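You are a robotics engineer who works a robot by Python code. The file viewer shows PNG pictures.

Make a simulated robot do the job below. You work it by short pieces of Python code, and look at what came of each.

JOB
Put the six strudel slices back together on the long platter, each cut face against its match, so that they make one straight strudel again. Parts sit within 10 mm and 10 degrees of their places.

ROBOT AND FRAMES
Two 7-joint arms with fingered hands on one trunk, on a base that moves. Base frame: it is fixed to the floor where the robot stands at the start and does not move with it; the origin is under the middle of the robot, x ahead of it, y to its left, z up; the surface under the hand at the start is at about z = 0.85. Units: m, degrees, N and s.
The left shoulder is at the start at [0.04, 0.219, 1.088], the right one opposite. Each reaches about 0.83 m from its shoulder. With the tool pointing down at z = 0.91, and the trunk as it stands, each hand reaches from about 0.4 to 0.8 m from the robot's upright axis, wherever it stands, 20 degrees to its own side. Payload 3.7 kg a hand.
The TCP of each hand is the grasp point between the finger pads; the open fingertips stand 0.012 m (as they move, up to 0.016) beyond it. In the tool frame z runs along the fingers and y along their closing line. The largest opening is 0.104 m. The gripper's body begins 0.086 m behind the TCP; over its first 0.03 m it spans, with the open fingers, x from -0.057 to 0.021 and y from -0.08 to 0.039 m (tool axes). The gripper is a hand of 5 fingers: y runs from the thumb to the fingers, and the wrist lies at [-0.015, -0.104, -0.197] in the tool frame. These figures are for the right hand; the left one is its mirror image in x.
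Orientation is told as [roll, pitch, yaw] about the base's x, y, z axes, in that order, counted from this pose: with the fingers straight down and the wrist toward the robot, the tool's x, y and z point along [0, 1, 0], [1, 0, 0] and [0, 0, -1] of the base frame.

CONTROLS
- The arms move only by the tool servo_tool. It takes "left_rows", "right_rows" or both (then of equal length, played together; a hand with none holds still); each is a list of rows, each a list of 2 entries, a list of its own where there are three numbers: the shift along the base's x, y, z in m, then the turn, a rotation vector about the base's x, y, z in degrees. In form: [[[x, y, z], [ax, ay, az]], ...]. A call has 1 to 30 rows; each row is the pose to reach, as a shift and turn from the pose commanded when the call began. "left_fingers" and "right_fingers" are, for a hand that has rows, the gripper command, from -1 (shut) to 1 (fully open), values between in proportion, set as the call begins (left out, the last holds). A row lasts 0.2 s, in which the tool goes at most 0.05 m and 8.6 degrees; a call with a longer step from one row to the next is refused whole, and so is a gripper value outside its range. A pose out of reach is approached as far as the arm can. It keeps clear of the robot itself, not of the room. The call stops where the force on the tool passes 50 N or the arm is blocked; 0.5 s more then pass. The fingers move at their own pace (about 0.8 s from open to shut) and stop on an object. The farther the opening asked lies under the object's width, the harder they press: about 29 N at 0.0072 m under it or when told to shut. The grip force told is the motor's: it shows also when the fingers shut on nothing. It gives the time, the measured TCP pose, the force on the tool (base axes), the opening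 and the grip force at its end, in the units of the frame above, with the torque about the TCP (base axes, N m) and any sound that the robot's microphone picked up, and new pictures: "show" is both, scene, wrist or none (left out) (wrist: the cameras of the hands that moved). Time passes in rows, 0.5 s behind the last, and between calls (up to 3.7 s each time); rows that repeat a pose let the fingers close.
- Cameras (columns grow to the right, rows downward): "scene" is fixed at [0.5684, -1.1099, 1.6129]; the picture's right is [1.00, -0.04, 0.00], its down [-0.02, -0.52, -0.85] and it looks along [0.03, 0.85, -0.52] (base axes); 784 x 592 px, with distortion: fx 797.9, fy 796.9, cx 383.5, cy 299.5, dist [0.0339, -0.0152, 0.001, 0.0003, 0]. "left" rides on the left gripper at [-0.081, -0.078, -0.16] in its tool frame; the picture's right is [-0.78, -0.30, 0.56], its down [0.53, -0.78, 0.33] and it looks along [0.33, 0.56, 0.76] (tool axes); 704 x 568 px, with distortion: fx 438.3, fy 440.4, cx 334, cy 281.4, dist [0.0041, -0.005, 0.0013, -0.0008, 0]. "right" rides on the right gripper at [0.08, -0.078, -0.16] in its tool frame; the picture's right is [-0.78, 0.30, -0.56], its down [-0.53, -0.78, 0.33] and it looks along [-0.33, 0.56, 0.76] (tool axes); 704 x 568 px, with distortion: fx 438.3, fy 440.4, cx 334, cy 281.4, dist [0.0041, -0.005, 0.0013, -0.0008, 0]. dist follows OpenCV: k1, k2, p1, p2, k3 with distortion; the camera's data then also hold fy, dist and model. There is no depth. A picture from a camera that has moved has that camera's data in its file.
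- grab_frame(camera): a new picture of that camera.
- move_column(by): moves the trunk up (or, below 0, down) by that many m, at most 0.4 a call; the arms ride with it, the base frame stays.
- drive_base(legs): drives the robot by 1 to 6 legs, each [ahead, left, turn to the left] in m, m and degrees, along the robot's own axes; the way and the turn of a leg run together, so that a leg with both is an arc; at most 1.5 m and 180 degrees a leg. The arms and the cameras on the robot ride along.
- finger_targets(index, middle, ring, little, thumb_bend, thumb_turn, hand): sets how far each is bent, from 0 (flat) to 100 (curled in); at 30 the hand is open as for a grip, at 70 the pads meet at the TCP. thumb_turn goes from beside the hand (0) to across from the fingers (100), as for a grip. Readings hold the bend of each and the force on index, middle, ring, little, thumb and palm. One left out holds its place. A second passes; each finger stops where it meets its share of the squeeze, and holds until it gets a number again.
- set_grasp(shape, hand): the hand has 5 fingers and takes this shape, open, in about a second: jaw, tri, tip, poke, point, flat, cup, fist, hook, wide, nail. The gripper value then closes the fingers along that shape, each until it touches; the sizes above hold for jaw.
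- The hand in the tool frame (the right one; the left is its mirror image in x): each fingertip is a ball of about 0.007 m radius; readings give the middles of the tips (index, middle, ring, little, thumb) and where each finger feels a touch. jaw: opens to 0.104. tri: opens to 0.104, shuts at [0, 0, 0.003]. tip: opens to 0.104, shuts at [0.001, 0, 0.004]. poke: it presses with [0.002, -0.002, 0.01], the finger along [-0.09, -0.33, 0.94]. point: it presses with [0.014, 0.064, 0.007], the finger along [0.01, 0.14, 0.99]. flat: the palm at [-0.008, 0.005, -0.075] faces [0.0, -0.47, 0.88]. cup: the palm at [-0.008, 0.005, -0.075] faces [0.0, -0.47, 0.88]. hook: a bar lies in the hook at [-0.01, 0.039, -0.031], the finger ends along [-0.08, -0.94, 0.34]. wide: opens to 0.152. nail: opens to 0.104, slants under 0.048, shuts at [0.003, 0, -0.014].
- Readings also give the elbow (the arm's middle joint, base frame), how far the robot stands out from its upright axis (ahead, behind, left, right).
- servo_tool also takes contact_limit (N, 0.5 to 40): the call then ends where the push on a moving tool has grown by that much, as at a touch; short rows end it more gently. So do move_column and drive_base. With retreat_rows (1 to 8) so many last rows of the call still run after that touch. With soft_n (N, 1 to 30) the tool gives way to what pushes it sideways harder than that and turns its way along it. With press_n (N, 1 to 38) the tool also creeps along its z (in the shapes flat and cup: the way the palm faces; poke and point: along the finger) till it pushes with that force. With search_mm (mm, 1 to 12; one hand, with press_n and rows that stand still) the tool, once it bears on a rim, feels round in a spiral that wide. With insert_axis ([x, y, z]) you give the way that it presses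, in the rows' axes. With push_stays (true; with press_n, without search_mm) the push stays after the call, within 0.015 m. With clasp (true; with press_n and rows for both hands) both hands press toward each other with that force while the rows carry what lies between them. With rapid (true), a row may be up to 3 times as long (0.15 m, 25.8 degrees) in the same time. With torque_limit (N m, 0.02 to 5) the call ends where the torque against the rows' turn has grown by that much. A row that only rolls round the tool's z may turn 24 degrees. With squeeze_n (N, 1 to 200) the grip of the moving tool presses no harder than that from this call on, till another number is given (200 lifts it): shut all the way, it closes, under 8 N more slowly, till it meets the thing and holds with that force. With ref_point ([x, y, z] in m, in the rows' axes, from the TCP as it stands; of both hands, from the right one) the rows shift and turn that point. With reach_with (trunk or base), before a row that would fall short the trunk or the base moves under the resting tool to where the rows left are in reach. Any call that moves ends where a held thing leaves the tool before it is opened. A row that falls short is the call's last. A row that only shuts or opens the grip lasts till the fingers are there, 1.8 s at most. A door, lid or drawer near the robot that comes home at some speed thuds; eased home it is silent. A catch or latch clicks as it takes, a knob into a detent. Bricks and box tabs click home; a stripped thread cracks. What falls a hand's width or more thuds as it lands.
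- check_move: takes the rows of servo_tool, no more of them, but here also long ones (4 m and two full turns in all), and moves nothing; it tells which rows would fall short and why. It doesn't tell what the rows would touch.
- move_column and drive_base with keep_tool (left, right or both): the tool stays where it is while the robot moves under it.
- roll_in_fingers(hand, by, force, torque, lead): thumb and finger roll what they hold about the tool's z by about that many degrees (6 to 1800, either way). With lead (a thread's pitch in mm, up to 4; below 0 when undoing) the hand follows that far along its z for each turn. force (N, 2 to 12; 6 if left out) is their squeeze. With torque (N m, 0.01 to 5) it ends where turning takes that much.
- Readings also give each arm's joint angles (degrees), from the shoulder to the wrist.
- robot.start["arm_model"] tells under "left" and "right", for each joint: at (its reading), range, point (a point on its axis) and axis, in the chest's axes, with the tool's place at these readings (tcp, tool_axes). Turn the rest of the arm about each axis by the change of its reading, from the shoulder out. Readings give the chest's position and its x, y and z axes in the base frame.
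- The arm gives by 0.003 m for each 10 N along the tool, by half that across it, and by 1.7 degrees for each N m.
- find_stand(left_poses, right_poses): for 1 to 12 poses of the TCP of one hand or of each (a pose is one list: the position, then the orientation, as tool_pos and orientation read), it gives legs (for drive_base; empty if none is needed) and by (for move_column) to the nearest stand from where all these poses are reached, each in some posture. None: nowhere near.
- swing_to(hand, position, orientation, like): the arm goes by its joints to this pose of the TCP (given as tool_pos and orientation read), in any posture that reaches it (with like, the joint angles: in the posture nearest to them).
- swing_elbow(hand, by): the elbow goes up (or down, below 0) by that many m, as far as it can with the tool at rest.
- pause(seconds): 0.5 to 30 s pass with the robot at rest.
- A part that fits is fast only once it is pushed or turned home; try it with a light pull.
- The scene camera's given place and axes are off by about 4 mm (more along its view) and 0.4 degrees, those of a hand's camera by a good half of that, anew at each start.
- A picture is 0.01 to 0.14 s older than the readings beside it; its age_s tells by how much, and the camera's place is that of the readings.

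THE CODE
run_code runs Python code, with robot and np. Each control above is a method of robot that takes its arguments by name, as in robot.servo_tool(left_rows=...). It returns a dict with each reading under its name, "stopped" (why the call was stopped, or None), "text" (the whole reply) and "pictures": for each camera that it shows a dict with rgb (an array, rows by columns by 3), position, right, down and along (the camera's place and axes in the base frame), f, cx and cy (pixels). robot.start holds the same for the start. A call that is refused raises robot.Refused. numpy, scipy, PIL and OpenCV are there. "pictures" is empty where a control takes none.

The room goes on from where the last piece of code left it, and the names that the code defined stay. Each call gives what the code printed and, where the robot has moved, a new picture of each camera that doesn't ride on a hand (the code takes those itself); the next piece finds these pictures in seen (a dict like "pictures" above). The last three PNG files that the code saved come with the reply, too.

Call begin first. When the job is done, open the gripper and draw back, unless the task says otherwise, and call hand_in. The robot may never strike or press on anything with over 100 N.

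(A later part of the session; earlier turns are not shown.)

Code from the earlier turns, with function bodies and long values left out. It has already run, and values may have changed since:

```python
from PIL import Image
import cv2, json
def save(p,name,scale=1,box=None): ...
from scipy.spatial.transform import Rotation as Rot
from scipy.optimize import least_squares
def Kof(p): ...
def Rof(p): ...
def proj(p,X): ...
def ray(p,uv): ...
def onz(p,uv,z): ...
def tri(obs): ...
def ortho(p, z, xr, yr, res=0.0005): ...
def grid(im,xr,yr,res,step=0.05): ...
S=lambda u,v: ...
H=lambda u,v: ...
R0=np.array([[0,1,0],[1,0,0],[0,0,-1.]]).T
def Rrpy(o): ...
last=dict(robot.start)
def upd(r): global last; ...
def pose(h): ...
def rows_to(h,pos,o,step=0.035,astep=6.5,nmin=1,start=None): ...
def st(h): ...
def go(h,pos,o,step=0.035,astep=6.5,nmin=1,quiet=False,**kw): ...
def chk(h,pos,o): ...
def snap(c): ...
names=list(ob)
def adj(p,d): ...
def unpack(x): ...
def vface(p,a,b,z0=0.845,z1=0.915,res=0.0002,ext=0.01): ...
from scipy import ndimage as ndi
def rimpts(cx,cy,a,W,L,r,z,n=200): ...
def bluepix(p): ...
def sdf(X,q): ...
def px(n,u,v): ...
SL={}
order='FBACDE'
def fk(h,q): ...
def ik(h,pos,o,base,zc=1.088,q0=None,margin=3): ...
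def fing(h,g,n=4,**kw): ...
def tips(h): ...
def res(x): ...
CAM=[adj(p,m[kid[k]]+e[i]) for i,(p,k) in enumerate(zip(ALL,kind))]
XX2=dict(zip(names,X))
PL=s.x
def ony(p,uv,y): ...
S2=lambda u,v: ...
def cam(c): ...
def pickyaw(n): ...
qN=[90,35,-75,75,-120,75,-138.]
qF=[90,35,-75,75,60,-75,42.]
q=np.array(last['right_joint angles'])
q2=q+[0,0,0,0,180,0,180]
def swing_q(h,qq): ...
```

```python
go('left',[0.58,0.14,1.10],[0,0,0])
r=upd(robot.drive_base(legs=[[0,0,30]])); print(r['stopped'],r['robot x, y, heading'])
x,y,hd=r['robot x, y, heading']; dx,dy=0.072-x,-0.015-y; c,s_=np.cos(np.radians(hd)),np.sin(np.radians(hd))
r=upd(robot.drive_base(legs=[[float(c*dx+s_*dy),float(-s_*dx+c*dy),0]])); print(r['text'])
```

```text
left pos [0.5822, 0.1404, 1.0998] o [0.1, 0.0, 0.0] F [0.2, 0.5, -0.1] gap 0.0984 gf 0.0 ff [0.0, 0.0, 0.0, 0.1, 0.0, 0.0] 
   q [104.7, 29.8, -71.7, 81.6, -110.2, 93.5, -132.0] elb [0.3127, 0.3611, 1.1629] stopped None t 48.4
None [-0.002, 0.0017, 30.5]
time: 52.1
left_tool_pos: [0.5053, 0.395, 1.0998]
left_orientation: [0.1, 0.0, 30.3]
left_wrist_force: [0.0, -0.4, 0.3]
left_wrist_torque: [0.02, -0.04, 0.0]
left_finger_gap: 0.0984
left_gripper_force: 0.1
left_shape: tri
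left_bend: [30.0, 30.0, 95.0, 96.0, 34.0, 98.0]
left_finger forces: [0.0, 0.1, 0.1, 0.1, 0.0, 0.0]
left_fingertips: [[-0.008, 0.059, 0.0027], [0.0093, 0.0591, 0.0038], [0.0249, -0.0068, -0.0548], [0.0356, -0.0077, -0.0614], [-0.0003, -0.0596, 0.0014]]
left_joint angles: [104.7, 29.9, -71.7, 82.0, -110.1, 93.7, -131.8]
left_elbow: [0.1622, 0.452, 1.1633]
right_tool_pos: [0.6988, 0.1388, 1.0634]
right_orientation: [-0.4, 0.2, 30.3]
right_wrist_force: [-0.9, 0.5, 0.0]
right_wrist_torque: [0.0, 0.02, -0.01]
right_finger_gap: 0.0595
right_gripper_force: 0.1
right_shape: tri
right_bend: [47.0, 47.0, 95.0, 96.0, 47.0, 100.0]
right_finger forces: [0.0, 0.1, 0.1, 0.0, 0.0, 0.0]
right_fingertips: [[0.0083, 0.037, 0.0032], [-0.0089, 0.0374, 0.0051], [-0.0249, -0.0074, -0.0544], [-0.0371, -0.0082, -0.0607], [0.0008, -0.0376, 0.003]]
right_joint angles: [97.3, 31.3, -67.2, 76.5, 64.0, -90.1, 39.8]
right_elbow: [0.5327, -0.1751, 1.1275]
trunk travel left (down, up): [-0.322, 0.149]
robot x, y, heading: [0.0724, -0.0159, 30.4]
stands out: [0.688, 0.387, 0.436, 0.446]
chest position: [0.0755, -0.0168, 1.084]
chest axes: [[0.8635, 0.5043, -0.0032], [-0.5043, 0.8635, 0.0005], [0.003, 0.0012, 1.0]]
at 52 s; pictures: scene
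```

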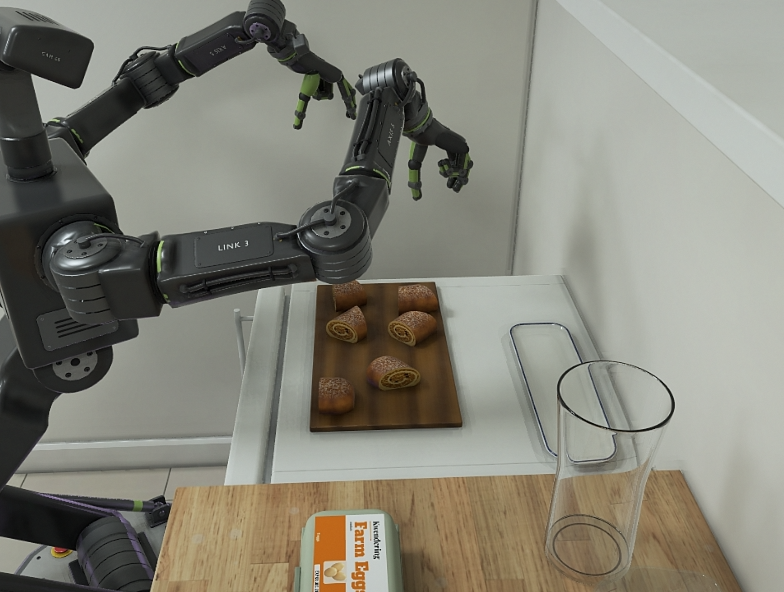

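```python
cmd={h:pose(h) for h in('left','right')}
def go(h,pos,o,step=0.03,astep=6,nmin=1,quiet=False,hold=0,gain=0.3,**kw):
    rows=rows_to(h,pos,o,step,astep,nmin,start=cmd[h]); rows+= [rows[-1]]*hold
    assert len(rows)<=30,len(rows)
    r=upd(robot.servo_tool(**{h+'_rows':rows},**kw))
    p,R=pose(h); Rt=o if isinstance(o,Rot) else Rrpy(o); pt=np.asarray(pos,float)
    dv=(R*Rt.inv()).as_rotvec()
    if r['stopped'] or np.linalg.norm(p-pt)>0.006 or np.linalg.norm(dv)>0.03:
        cmd[h]=(p,R); print('!! off target',np.round(p-pt,4),np.round(np.degrees(dv),1),r['stopped'])
    else: cmd[h]=(pt+gain*(p-pt),Rot.from_rotvec(gain*dv)*Rt)
    if not quiet or r['stopped']: st(h)
    return r
def chk(h,wps):
    p0,r0=cmd[h]; rows=[[list(map(float,np.array(p)-p0)),list(map(float,(Rrpy(o)*r0.inv()).as_rotvec(degrees=True)))] for p,o in wps]
    return robot.check_move(**{h+'_rows':rows})['text'].split('\n')[0]
print(chk('right',[([0.78,-0.15,1.0],[0,0,0]),([0.867,-0.15,0.95],[0,0,0]),([0.867,-0.27,0.95],[0,0,0]),([0.867,-0.27,0.872],[0,0,0])]))
print(chk('right',[([0.78,-0.15,1.0],[0,0,0]),([0.867,-0.03,0.95],[0,0,0]),([0.867,-0.03,0.872],[0,0,0])]))
for n in order:
    print(n,chk('right',[([0.78,-0.15,1.0],[0,0,0]),([*SL[n]['c'],0.97],[0,0,pickyaw(n)]),([*SL[n]['c'],0.877],[0,0,pickyaw(n)])]))
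go('right',[0.70,-0.20,1.06],[10,5,0])
W1=cam('right')
go('right',[0.84,-0.22,1.03],[10,0,0])
W2=cam('right')
def overlay(p,polys,name,scale=1.5,box=None):
    im=cv2.resize(p['rgb'],None,fx=scale,fy=scale,interpolation=cv2.INTER_CUBIC)
    for X,col in polys:
        for u,v in proj(p,X):
            if abs(u)<3000 and abs(v)<3000: cv2.circle(im,(int(round((u+.5)*scale-.5)),int(round((v+.5)*scale-.5))),1,col,-1)
    im=Image.fromarray(im)
    if box: im=im.crop([int(b*scale) for b in box])
    im.save(name)
for p,nm in((W1,'a.png'),(W2,'b.png')):
    overlay(p,[(rimpts(*PL),(255,0,0)),(np.array([XX2[k] for k in names]),(0,255,0))],nm)
    b=bluepix(p); s=least_squares(lambda q:sdf(onz(p,b,PL[6]),np.r_[q,PL[3:]]),PL[:3],loss='cauchy',f_scale=0.001,x_scale=0.01); print(len(b),np.round(s.x,4))
```

```text
every row is in reach
every row is in reach
F every row is in reach
B every row is in reach
A every row is in reach
C every row is in reach
D every row is in reach
E every row is in reach
right pos [0.6981, -0.199, 1.0585] o [10.0, 5.2, 0.1] F [-0.6, 0.1, 0.2] gap 0.0595 gf 0.1 ff [0.0, 0.1, 0.0, 0.0, 0.0, 0.0] 
   q [88.6, 80.1, -54.5, 97.5, 76.6, -95.2, 46.5] elb [0.4319, -0.4174, 1.0946] stopped None t 55.7
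right pos [0.839, -0.2194, 1.0292] o [10.2, -0.1, -0.1] F [0.0, -0.7, 0.0] gap 0.0595 gf 0.0 ff [0.1, 0.1, 0.1, 0.1, 0.1, 0.0] 
   q [88.1, 66.3, -57.3, 64.4, 67.6, -79.5, 26.6] elb [0.485, -0.3615, 1.0936] stopped None t 57.3
1224 [ 0.8648 -0.1523  0.0083]
2159 [ 0.8665 -0.1515  0.005 ]
at 57 s; pictures: scene, a.png, b.png
```

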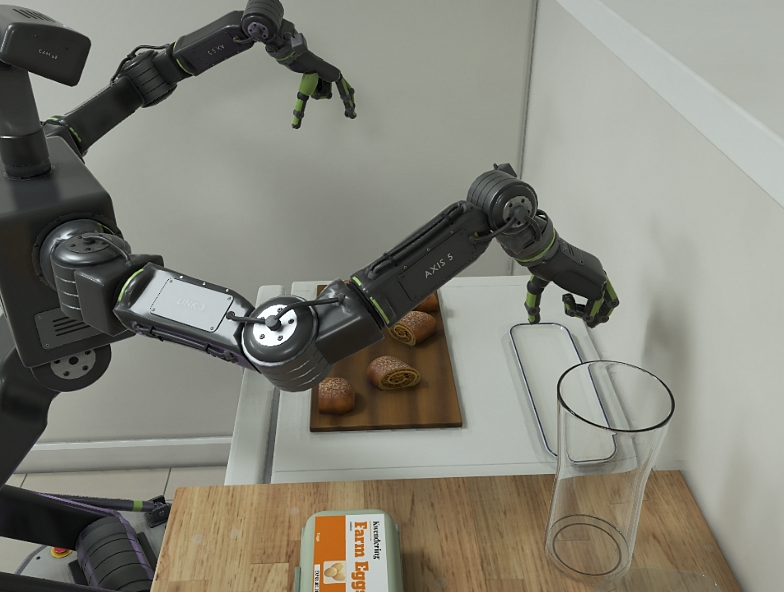

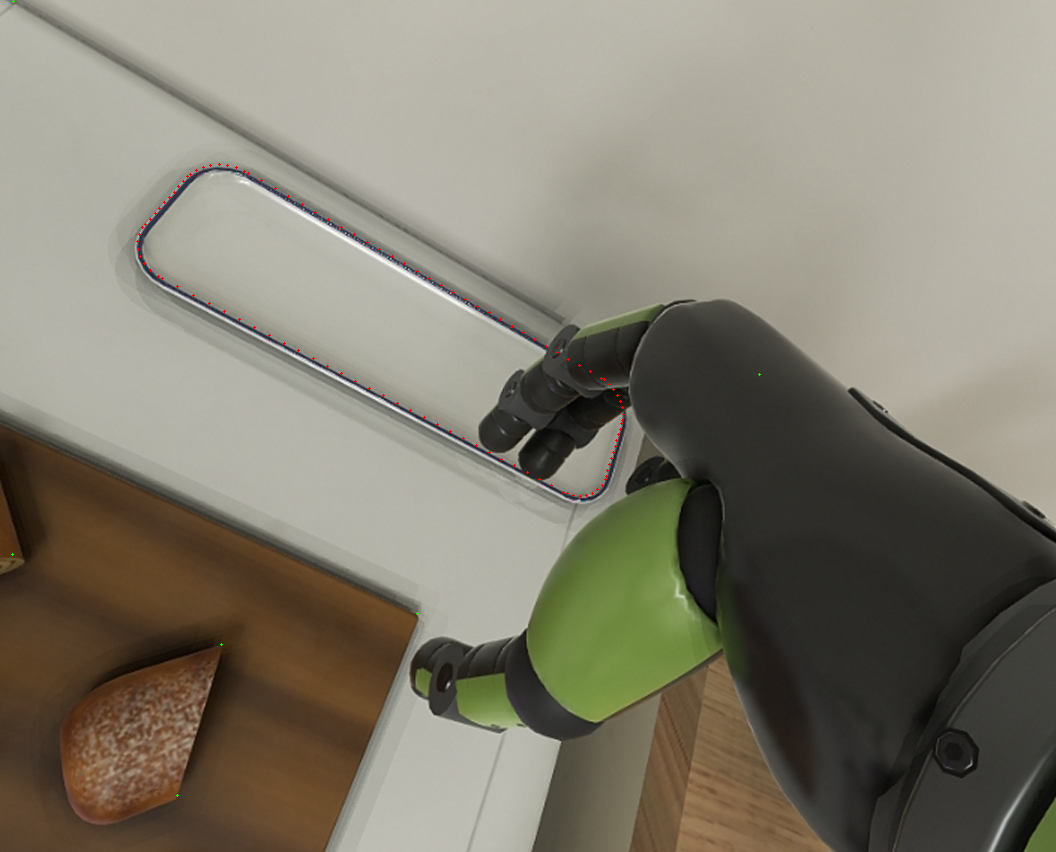

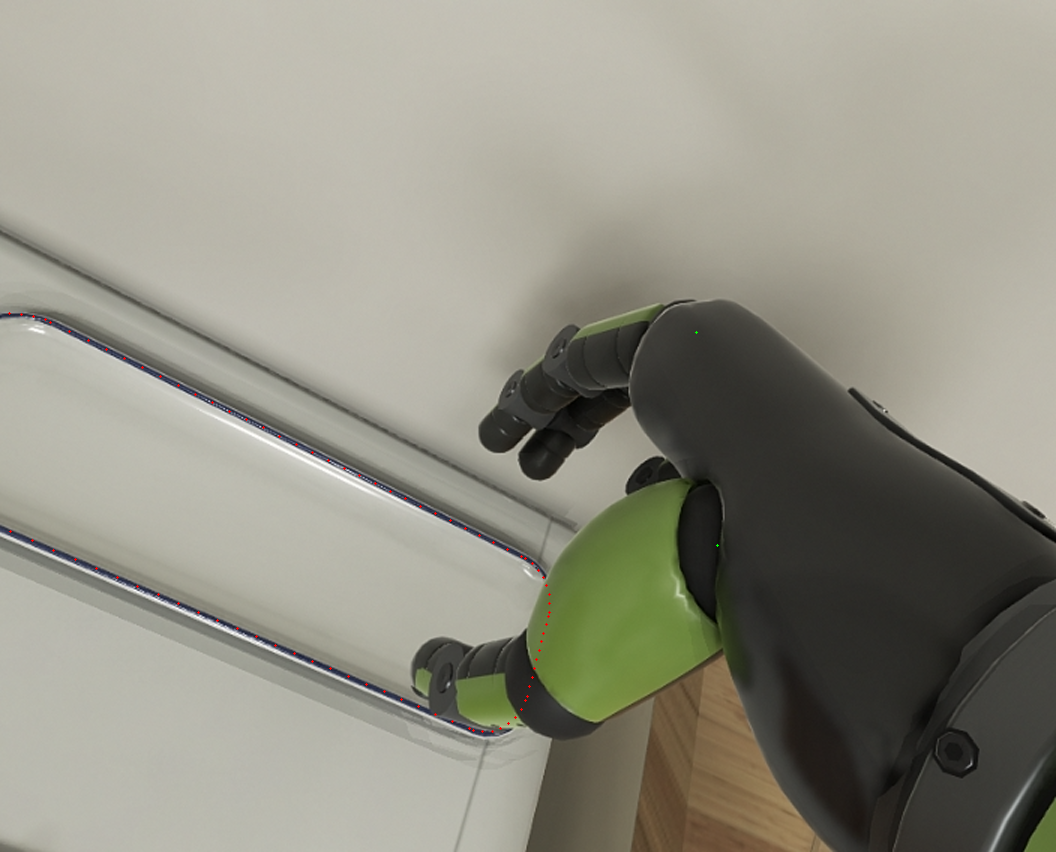

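```python
go('right',[0.866,-0.15,0.93],[0,0,0],right_fingers=-0.4,hold=1)
go('right',[0.866,-0.15,0.888],[0,0,0],step=0.015); tips('right')
r=go('right',[0.866,-0.15,0.856],[0,0,0],step=0.002,contact_limit=2); tips('right')
T2=cam('right'); overlay(T2,[(rimpts(*PL),(255,0,0))],'a.png'); save(snap('scene'),'b.png',4,(460,270,700,490))
go('right',[0.866,-0.15,0.97],[0,0,0],step=0.02)
```

```text
right pos [0.8657, -0.1491, 0.9285] o [0.1, 0.2, 0.1] F [-0.2, 0.6, 0.2] gap 0.0303 gf 0.1 ff [0.0, 0.0, 0.0, 0.1, 0.0, 0.0] 
   q [81.0, 56.2, -65.1, 62.4, 56.7, -72.0, 34.9] elb [0.5109, -0.3069, 1.0656] stopped None t 59.1
right pos [0.8671, -0.1497, 0.8867] o [0.1, 0.2, 0.1] F [-0.1, -0.4, -0.6] gap 0.0303 gf 0.0 ff [0.1, 0.1, 0.0, 0.0, 0.0, 0.0] 
   q [76.0, 56.4, -65.2, 62.8, 55.8, -67.4, 36.9] elb [0.5047, -0.3101, 1.0522] stopped None t 60.2
  gap 0.0303 bend [58.0, 58.0, 95.0, 96.0, 59.0, 100.0] tips [[10, 23, 4], [-8, 24, 5], [-25, -7, -54], [-36, -8, -62], [0, -23, 3]]
!! off target [0.0014 0.0008 0.0126] [-0.1  0.  -0.1] stopped in row 12 (right hand): the force on the tool changed by as much as was asked; the commanded pose now lies on the row's line, as far along as the tool got
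right pos [0.8674, -0.1492, 0.8686] o [-0.1, 0.0, -0.1] F [0.0, 0.3, -0.9] gap 0.0306 gf 0.1 ff [0.0, 0.0, 0.0, 0.0, 0.1, 0.0] 
   q [73.7, 56.4, -65.3, 62.9, 55.0, -65.2, 38.0] elb [0.5057, -0.3128, 1.045] stopped stopped in row 12 (right hand): the force on the tool changed by as much as was asked; the commanded pose now lies on the row's line, as far along as the tool got t 63.1
  gap 0.0306 bend [58.0, 58.0, 95.0, 96.0, 59.0, 100.0] tips [[10, 23, 4], [-8, 24, 5], [-25, -7, -54], [-36, -8, -62], [0, -23, 3]]
right pos [0.8652, -0.1514, 0.9692] o [-0.1, 0.0, -0.1] F [0.3, -0.2, -0.3] gap 0.0306 gf 0.1 ff [0.0, 0.0, 0.0, 0.0, 0.1, 0.0] 
   q [84.2, 55.1, -61.7, 61.4, 55.3, -77.3, 32.2] elb [0.5134, -0.3049, 1.0818] stopped None t 64.6
at 65 s; pictures: scene, a.png, b.png
```

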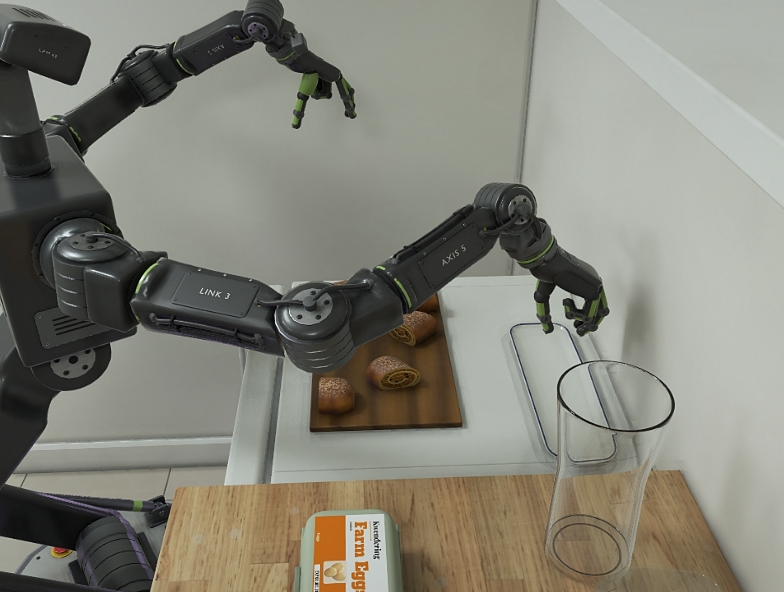

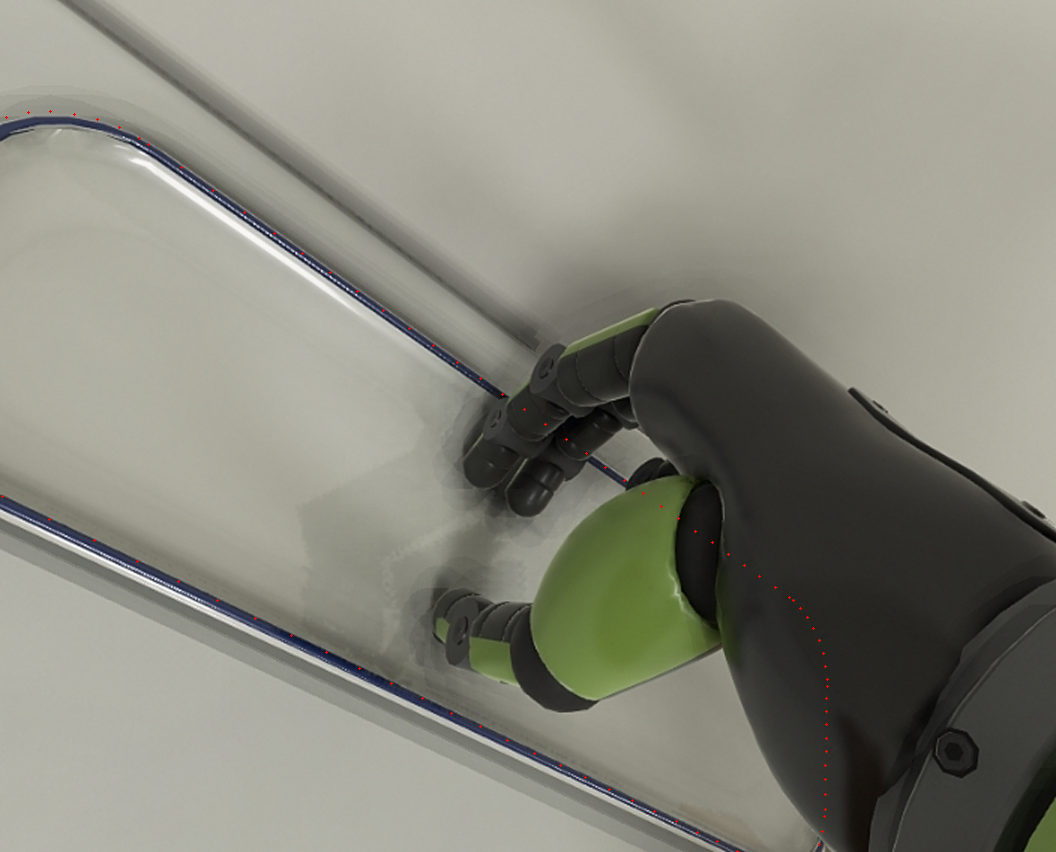

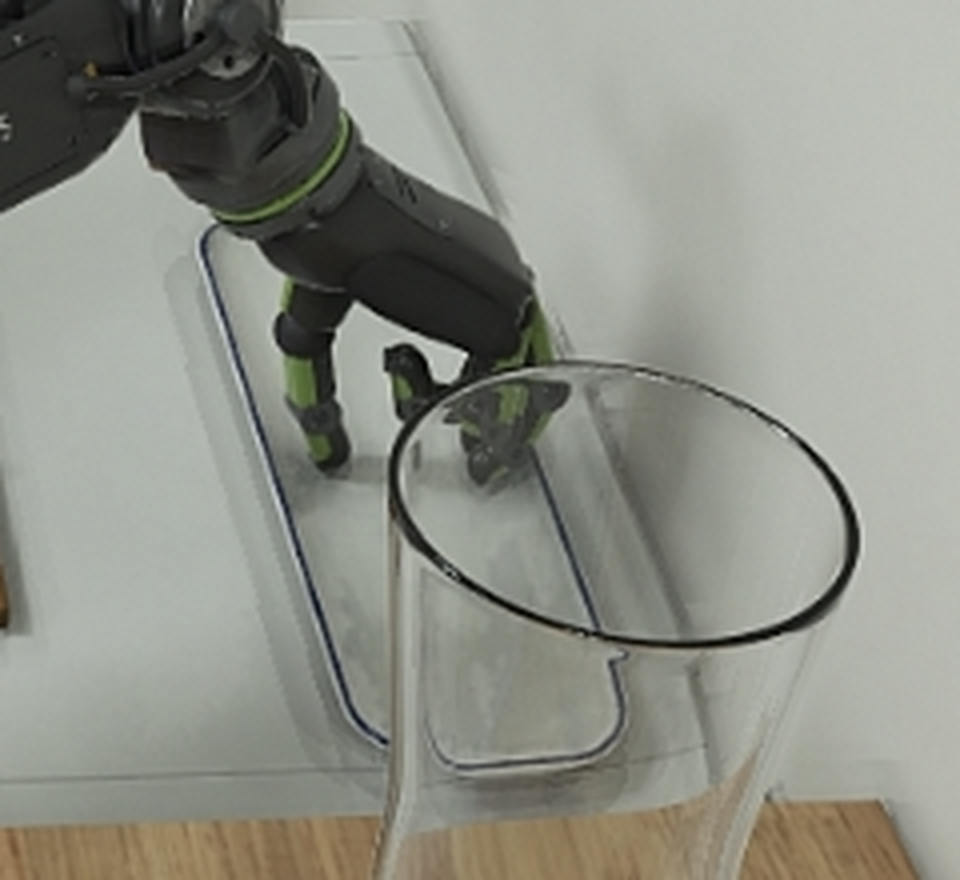

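```python
ZB=0.8598; ZP=0.8555
SH=dict(a=0.029,b=0.026,zc=0.012,bl=0.019,Lc=0.022,pw=2.5)
def section(n=48):
    a,b,zc,bl=SH['a'],SH['b'],SH['zc'],SH['bl']
    t=np.linspace(0,np.pi,n*2//3); up=np.c_[a*np.cos(t),zc+b*np.sin(t)]
    t2=np.linspace(0,np.arcsin(zc/bl),5)[1:]; lo=np.c_[a*np.cos(t2),zc-bl*np.sin(t2)]
    fl=np.c_[np.linspace(-lo[-1,0],lo[-1,0],8)[1:-1],np.zeros(6)]
    return np.vstack([up,lo*[-1,1],fl,lo[::-1]])
def rings(s):
    sec=section(); out=[]
    for sg,a in((-1,s['a0']),(1,s['a1'])):
        if a is not None: out.append(np.c_[sg*s['L']/2+sec[:,0]*np.tan(np.radians(a)),sec[:,0],sec[:,1]])
        else:
            for th in np.linspace(0,1.45,9):
                u=np.sin(th)**(2/SH['pw']); f=np.cos(th)**(2/SH['pw'])
                out.append(np.c_[np.full(len(sec),sg*(s['L']/2-SH['Lc']+u*SH['Lc'])),sec[:,0]*f,SH['zc']+(sec[:,1]-SH['zc'])*f])
    return out
def world(s,x,y,h,z,tilt=(0,0)):
    X=np.vstack(rings(s)); R=(Rot.from_euler('z',h,degrees=True)*Rot.from_euler('xy',tilt,degrees=True)).as_matrix()
    return (X-[0,0,0.016])@R.T+[x,y,z+0.016]
def hull_samples(p,X,sp=3.0):
    uv=proj(p,X); idx=cv2.convexHull(uv.astype(np.float32),returnPoints=False).ravel(); c=uv.mean(0)
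    out=[]; acc=0
    for i,j in zip(idx,np.roll(idx,-1)):
        d=uv[j]-uv[i]; L=np.linalg.norm(d)
        if L<1e-6: continue
        nrm=np.array([d[1],-d[0]])/L
        if nrm@(uv[i]-c)<0: nrm=-nrm
        while acc<L: out.append((i,j,acc/L,*nrm)); acc+=sp
        acc-=L
    o=np.array(out); return o[:,0].astype(int),o[:,1].astype(int),o[:,2:3],o[:,3:5],uv
def feat(p,mode):
    im=cv2.GaussianBlur(p['rgb'].astype(np.float32),(0,0),0.8); r,g,b=im[...,0],im[...,1],im[...,2]
    hand=((r<1.12*g+2)&(g<95))|((g>r*1.08)&(g>b*1.3))|((b>r*1.15)&(r<110))
    if mode=='board': f=np.log(np.clip(r,10,150))*60
    else: f=np.clip((r-b)/(r+b+1),0.03,0.25)*200
    return f.astype(np.float32),hand
def edges(p,X,mode,rad,ft):
    f,hand=ft; i,j,w,nr,uv=hull_samples(p,X); q=uv[i]*(1-w)+uv[j]*w
    ts=np.arange(-rad-2,rad+2.01,0.5); Q=q[:,None]+nr[:,None]*ts[None,:,None]
    val=ndi.map_coordinates(f,[Q[...,1],Q[...,0]],order=1,mode='nearest'); hd=ndi.map_coordinates(hand.astype(np.float32),[Q[...,1],Q[...,0]],order=0,mode='constant',cval=1)
    g=-(val[:,4:]-val[:,:-4]); tt=ts[2:-2]; k=np.argmax(g*np.exp(-(tt/(1.5*rad))**2),1); gm=g[np.arange(len(k)),k]
    ok=(gm>(6 if mode=='board' else 10))&(hd.sum(1)<1)
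    return i[ok],j[ok],w[ok],nr[ok],(q+nr*tt[k][:,None])[ok]
def fit(fn,x0,cams,mode,prior,rads=(8,5,3,3)):
    x=np.array(x0,float); fts=[feat(p,mode) for p in cams]; x0=x.copy()
    for rad in rads:
        Xs=fn(x); E=[(ci,si,edges(p,X,mode,rad,ft)) for ci,(p,ft) in enumerate(zip(cams,fts)) for si,X in enumerate(Xs) if ((X-p['position'])@p['along']).min()>0.03]
        def rs(x):
            Xs=fn(x); out=[(x-x0)/prior]
            for ci,si,(i,j,w,nr,q) in E:
                if len(i): uv=proj(cams[ci],Xs[si]); out.append((((uv[i]*(1-w)+uv[j]*w)-q)*nr).sum(1))
            return np.concatenate(out)
        s=least_squares(rs,x,x_scale=prior,loss='cauchy',f_scale=1.0); x=s.x
    return x,np.median(np.abs(s.fun[len(x):])),len(s.fun)-len(x)
views={'A':[0,1,7,8],'B':[0,2,3,7,5],'C':[0,4,8,9],'D':[3,4,7,8,9],'E':[3,4,5,6,11,13],'F':[5,9,11]}
tiles=[]
for n in order:
    s=SL[n]
    def mk(x): return dict(L=x[3],a0=None if s['a0'] is None else x[4],a1=None if s['a1'] is None else x[5])
    x,me,N=fit(lambda x:[world(mk(x),x[0],x[1],x[2],ZB)],[*s['c'],s['h'],s['L'],s['a0'] or 0,s['a1'] or 0],[CAM[i] for i in views[n]],'board',np.array([.003,.003,4,.004,4,4]),rads=(5,3,3))
    print(n,np.round(x,4),round(me,2),N); s['fit']=x
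    for i in (views[n][0],views[n][-1]):
        p=CAM[i]; uv=proj(p,world(mk(x),x[0],x[1],x[2],ZB)); c=uv.mean(0); hw=max(np.ptp(uv,axis=0))*0.62; k=300/(2*hw)
        im=cv2.warpAffine(p['rgb'],np.array([[k,0,150-k*c[0]],[0,k,150-k*c[1]]]),(300,300),flags=cv2.INTER_CUBIC)
        cv2.polylines(im,[cv2.convexHull(((uv-c)*k+150).astype(np.int32))],True,(0,255,255),1); tiles.append(im)
Image.fromarray(np.vstack([np.hstack(tiles[i:i+4]) for i in(0,4,8)])).save('a.png')
```

```text
F [ 5.314000e-01 -1.816000e-01  1.780581e+02  5.030000e-02 -0.000000e+00
  1.522000e-01] 0.47 220
B [ 6.50800e-01 -9.30000e-03  4.70374e+01  4.54000e-02 -8.46800e-01
 -2.82050e+01] 0.51 482
A [ 6.601000e-01  8.220000e-02 -1.685779e+02  4.940000e-02 -2.775730e+01
  1.424890e+01] 0.51 343
C [  0.5435   0.1036  21.2164   0.0452  13.7373 -13.8409] 0.51 335
D [ 5.53000e-01  9.00000e-04  4.68183e+01  4.72000e-02 -1.41354e+01
  2.79784e+01] 0.51 467
E [ 6.065000e-01 -1.295000e-01  1.323967e+02  5.540000e-02  2.912080e+01
  0.000000e+00] 1.0 641
at 65 s; pictures: a.png
```

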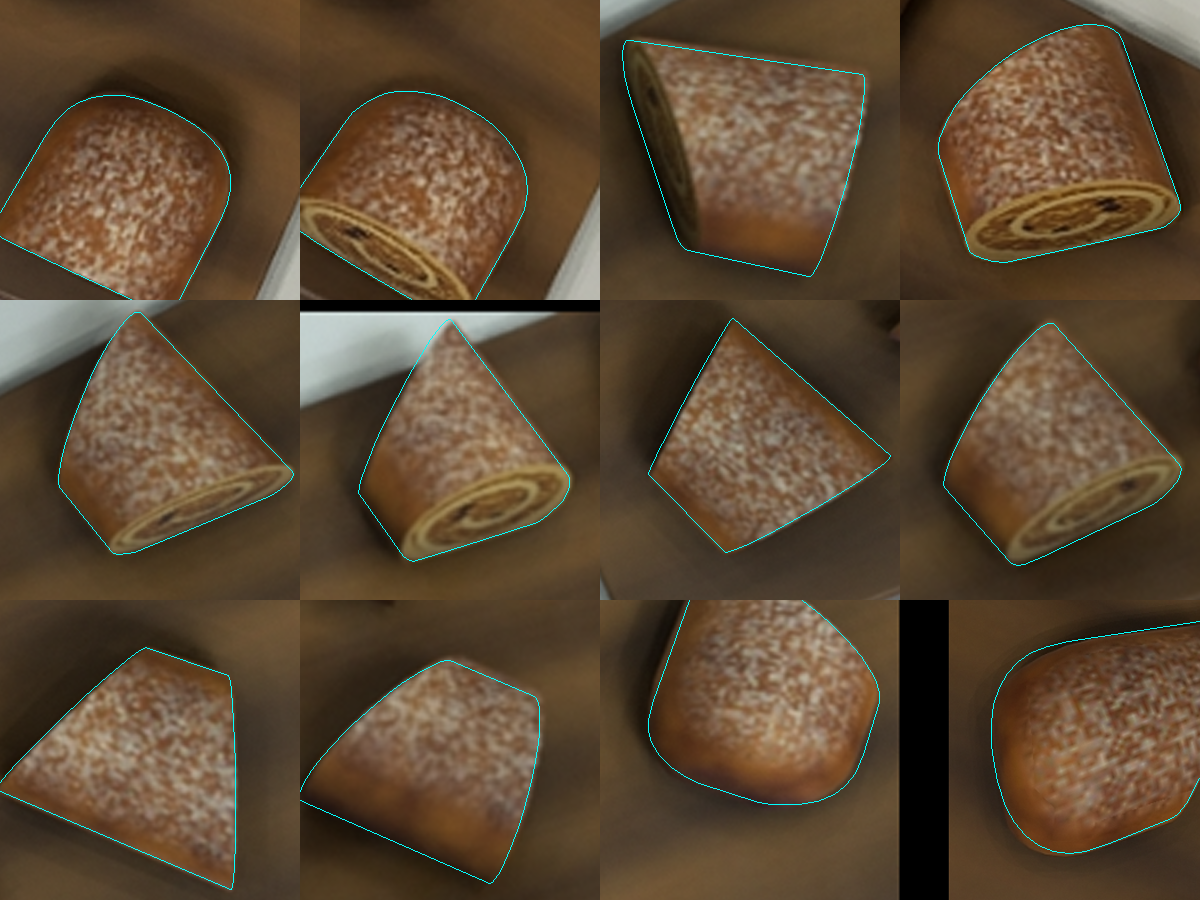

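```python
np.set_printoptions(suppress=True,precision=4)
ang={'F':(None,0),'B':(0,-28),'A':(-28,14),'C':(14,-14),'D':(-14,28),'E':(28,None)}
for n in order:
    s=SL[n];x=s['fit'];s['c']=x[:2].copy();s['h']=x[2];s['L']=x[3];s['a0'],s['a1']=ang[n]
SL['E']['h']=133.5
GS={'E':-0.001,'D':-0.004,'C':0.0,'A':0.004,'B':-0.005,'F':0.004}
def u_(h): return np.array([np.cos(np.radians(h)),np.sin(np.radians(h))])
def tile(p,Xs,size=450,pad=0.7,extra=None):
    uvs=[proj(p,X) for X in Xs]; al=np.vstack(uvs); c=(al.min(0)+al.max(0))/2; hw=max(np.ptp(al,axis=0))*pad; k=size/(2*hw)
    im=cv2.warpAffine(p['rgb'],np.array([[k,0,size/2-k*c[0]],[0,k,size/2-k*c[1]]]),(size,size),flags=cv2.INTER_CUBIC)
    for uv in uvs: cv2.polylines(im,[cv2.convexHull(((uv-c)*k+size/2).astype(np.int32))],True,(0,255,255),1)
    if extra is not None:
        for uv in proj(p,extra): cv2.circle(im,tuple(((uv-c)*k+size/2).astype(int).tolist()),3,(255,0,0),-1)
    return im
def locate(n,cams,z=ZB,mode='board',rads=(8,5,3,3)):
    s=SL[n]; x,me,N=fit(lambda x:[world(s,x[0],x[1],x[2],z)],[*s['c'],s['h']],cams,mode,np.array([.004,.004,4]),rads)
    print(n,'at',x,'shift',(x[:2]-s['c'])*1000,round(x[2]-s['h'],1),'res',round(me,2),N); return x
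def gpos(n,z): return [*(SL[n]['c']+GS[n]*u_(SL[n]['h'])),z]
n='E'
go('right',gpos(n,0.96),[0,0,pickyaw(n)],right_fingers=0.5); c1=cam('right')
go('right',gpos(n,0.92),[0,0,pickyaw(n)],step=0.015); c2=cam('right'); tips('right')
x1=locate(n,[c1]);x2=locate(n,[c2])
Image.fromarray(np.hstack([tile(c1,[world(SL[n],*x1,ZB)],600,1),tile(c2,[world(SL[n],*x2,ZB)],600,1)])).save('a.png')
```

```text
right pos [0.6053, -0.1295, 0.9602] o [0.0, -0.4, 43.6] F [0.1, -0.1, -0.1] gap 0.0783 gf 0.1 ff [0.1, 0.0, 0.0, 0.0, 0.1, 0.0] 
   q [73.2, 92.2, -59.0, 122.7, 86.2, -66.0, 19.5] elb [0.3836, -0.4561, 1.0951] stopped None t 66.9
right pos [0.6066, -0.1305, 0.9205] o [0.2, -0.1, 43.6] F [-0.9, -0.3, -0.9] gap 0.0783 gf 0.1 ff [0.0, 0.0, 0.0, 0.0, 0.1, 0.0] 
   q [68.8, 93.4, -62.9, 123.7, 82.1, -59.0, 20.5] elb [0.3831, -0.4578, 1.0984] stopped None t 67.9
  gap 0.0783 bend [40.0, 40.0, 95.0, 96.0, 39.0, 99.0] tips [[10, 45, 4], [-8, 46, 3], [-25, -7, -54], [-36, -8, -62], [0, -47, 3]]
E at [  0.608   -0.1276 131.7883] shift [1.5448 1.8377] -1.7 res 0.5 105
E at [  0.608   -0.128  131.9319] shift [1.5204 1.479 ] -1.6 res 0.48 109
at 68 s; pictures: scene, a.png
```

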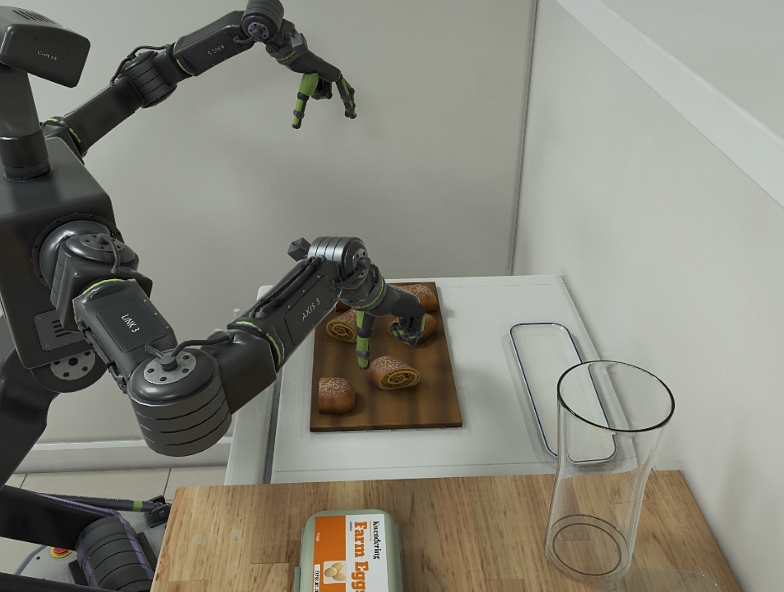

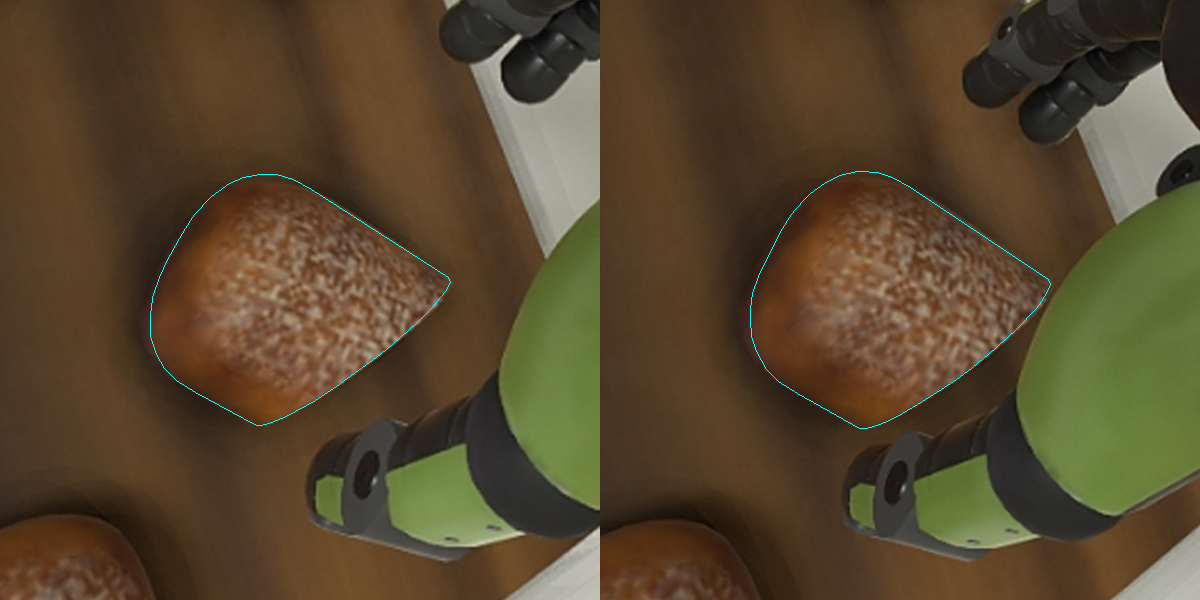

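```python
SL['E']['c']=np.array([0.6077,-0.1283]); SL['E']['h']=132.0
ZG=ZB+0.0195
def grab(n,sq=6):
    r=go('right',gpos(n,ZG),[0,0,pickyaw(n)],step=0.005,contact_limit=4)
    if r['stopped']: return False
    r=upd(robot.servo_tool(right_rows=[[[0,0,0],[0,0,0]]]*8,right_fingers=-1,squeeze_n=sq)); st('right'); tips('right')
    print([l for l in r['text'].split('\n') if 'touch' in l or 'sound' in l])
    return True
if grab('E'):
    c3=cam('right')
    go('right',gpos(n,ZG+0.015),[0,0,pickyaw(n)],step=0.005,hold=3); tips('right'); print(last['right_mean force'])
    c4=cam('right')
    save(c3,'a.png',1.5); save(c4,'b.png',1.5)
```

```text
right pos [0.6078, -0.1289, 0.8779] o [-0.1, -0.3, 42.1] F [-0.3, -0.1, -0.1] gap 0.0783 gf 0.1 ff [0.0, 0.0, 0.1, 0.0, 0.0, 0.1] 
   q [64.0, 93.2, -67.0, 124.5, 74.3, -52.2, 25.3] elb [0.3793, -0.4584, 1.094] stopped None t 70.2
right pos [0.6077, -0.129, 0.8781] o [-0.1, -0.3, 42.1] F [0.1, 0.2, 0.4] gap 0.0501 gf 5.9 ff [2.9, 2.8, 0.0, 0.0, 5.7, 0.0] 
   q [64.0, 93.3, -67.0, 124.5, 74.3, -52.2, 25.3] elb [0.3829, -0.4564, 1.0938] stopped None t 73.2
  gap 0.0501 bend [53.0, 51.0, 100.0, 100.0, 49.0, 100.0] tips [[9, 29, 4], [-9, 32, 4], [-24, -4, -66], [-38, -6, -72], [0, -36, 2]]
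['right_touch: [[0.0072, 0.023, 0.0045], [-0.0089, 0.0262, 0.0048], -, -, [0.0001, -0.0311, 0.0044]]']
right pos [0.6085, -0.1292, 0.8932] o [0.0, -0.2, 42.1] F [0.0, -0.5, -1.2] gap 0.0501 gf 5.8 ff [2.8, 2.7, 0.1, 0.0, 5.6, 0.1] 
   q [65.4, 93.2, -65.1, 124.2, 76.9, -54.8, 24.1] elb [0.3829, -0.4564, 1.0938] stopped None t 74.7
  gap 0.0501 bend [54.0, 51.0, 100.0, 100.0, 49.0, 100.0] tips [[9, 29, 4], [-9, 32, 4], [-24, -4, -66], [-38, -6, -72], [0, -36, 2]]
[0.09, -0.35, -0.42]
at 75 s; pictures: scene, a.png, b.png
```

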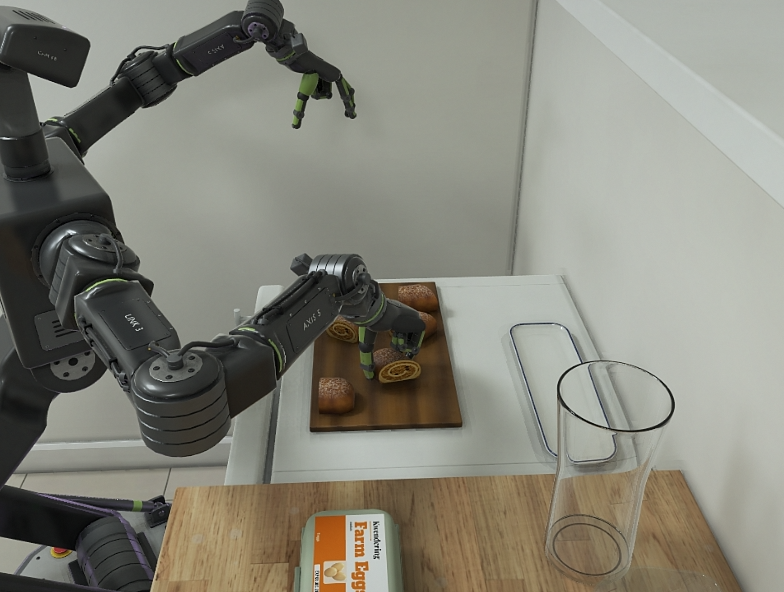

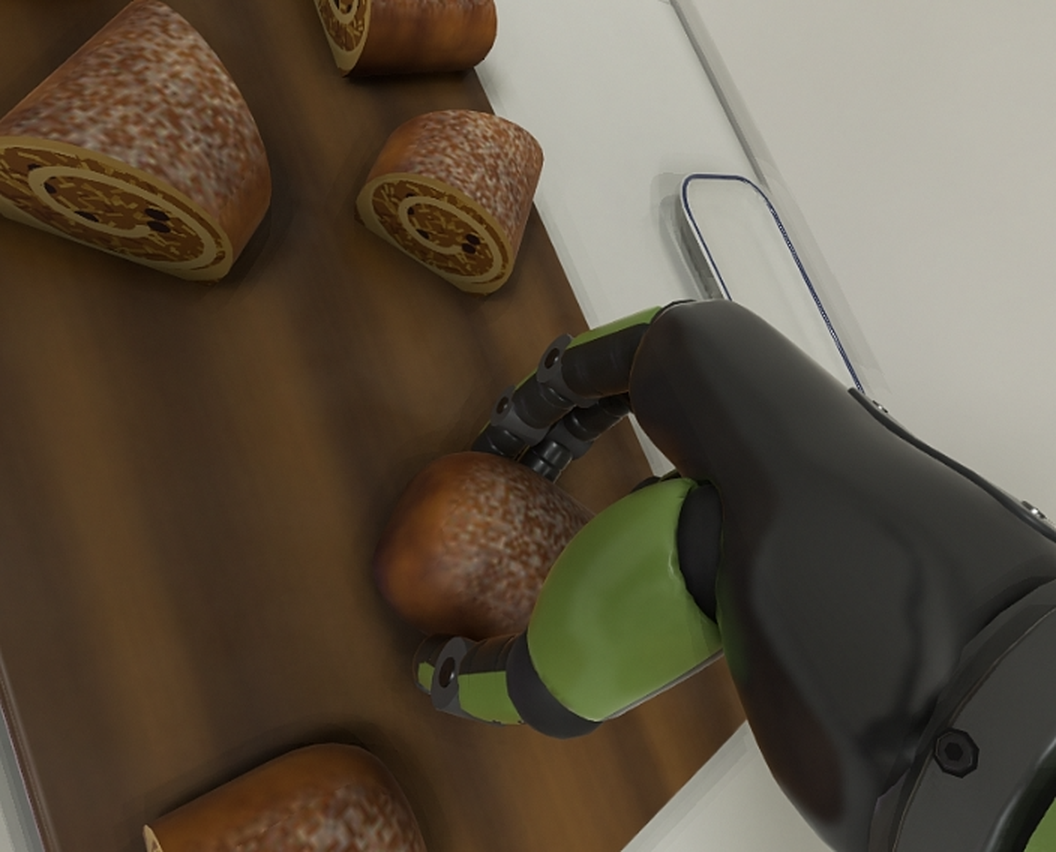

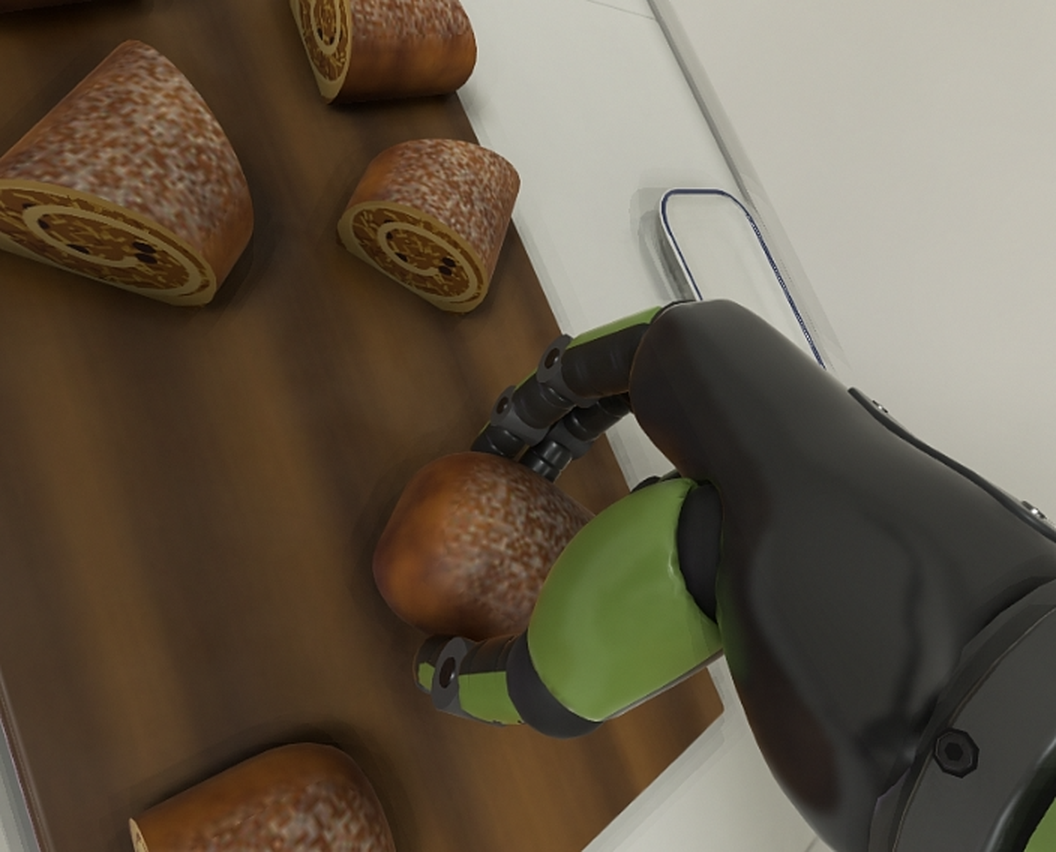

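```python
PC=np.array([0.866,-0.1512]); PH=90.3
tot=sum(SL[k]['L'] for k in order); TG={}; s_=-tot/2
for k in order: TG[k]=PC+u_(PH)*(s_+SL[k]['L']/2); s_+=SL[k]['L']
print(tot,TG)
def inhand(n,mode='white',use_scene=False,x0=None):
    # slice pose relative to the TCP: along tool x, along tool y, yaw, base height below TCP
    c=cam('right'); cs=[c]+([cam('scene')] if use_scene else []); p,R=pose('right') 
    r=robot.grab_frame(camera='right')
    if 'right_tool_pos' in r: upd(r); p,R=pose('right')
    Rt=R.as_matrix()
    def fn(x):
        X=world(SL[n],x[1],x[0],90+x[2],-x[3],tilt=(x[4],x[5])); return [X@Rt.T+p]
    x0=[-GS[n],0,0,ZG-ZB-0.001,0,0] if x0 is None else x0
    x,me,N=fit(fn,x0,cs,mode,np.array([.002,.002,3,.0005,0.5,0.5]),rads=(10,6,4,3))
    print('in hand',x,'res',round(me,2),N)
    Image.fromarray(np.hstack([tile(cc,fn(x),600,1.0) for cc in cs])).save('a.png'); return x
go('right',gpos(n,0.94),[0,0,pickyaw(n)],step=0.015,quiet=True)
go('right',[*TG[n],0.93],[0,0,0.3],step=0.02,astep=4,hold=1); tips('right')
print(robot.grab_frame(camera='right').keys())
IH=inhand(n,use_scene=True)
```

```text
0.2929460729777023 {'F': array([ 0.8666, -0.2725]), 'B': array([ 0.8664, -0.2246]), 'A': array([ 0.8661, -0.1772]), 'C': array([ 0.8659, -0.1299]), 'D': array([ 0.8656, -0.0837]), 'E': array([ 0.8654, -0.0324])}
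!! off target [-0.1834 -0.0705  0.009 ] [ 0.4  0.2 29.7] stopped in row 6 (right hand): the held thing left the tool; the commanded pose is now the measured one
right pos [0.682, -0.1029, 0.939] o [0.4, 0.1, 30.0] F [-0.3, -0.6, 0.3] gap 0.0273 gf 0.0 ff [0.1, 0.1, 0.0, 0.0, 0.0, 0.0] 
   q [70.2, 77.6, -58.4, 109.9, 71.2, -71.3, 32.6] elb [0.4427, -0.4087, 1.0715] stopped stopped in row 6 (right hand): the held thing left the tool; the commanded pose is now the measured one t 78.0
  gap 0.0273 bend [61.0, 59.0, 95.0, 96.0, 58.0, 100.0] tips [[8, 18, 4], [-10, 21, 3], [-25, -7, -56], [-36, -8, -62], [0, -23, 2]]
dict_keys(['stopped', 'text', 'taken', 'pictures'])
numpy/_core/fromnumeric.py:3860: RuntimeWarning: Mean of empty slice.
  return _methods._mean(a, axis=axis, dtype=dtype,
numpy/_core/_methods.py:144: RuntimeWarning: invalid value encountered in scalar divide
  ret = ret.dtype.type(ret / rcount)
in hand [ 0.001  -0.      0.      0.0185  0.      0.    ] res nan 0
at 79 s; pictures: scene, a.png
```

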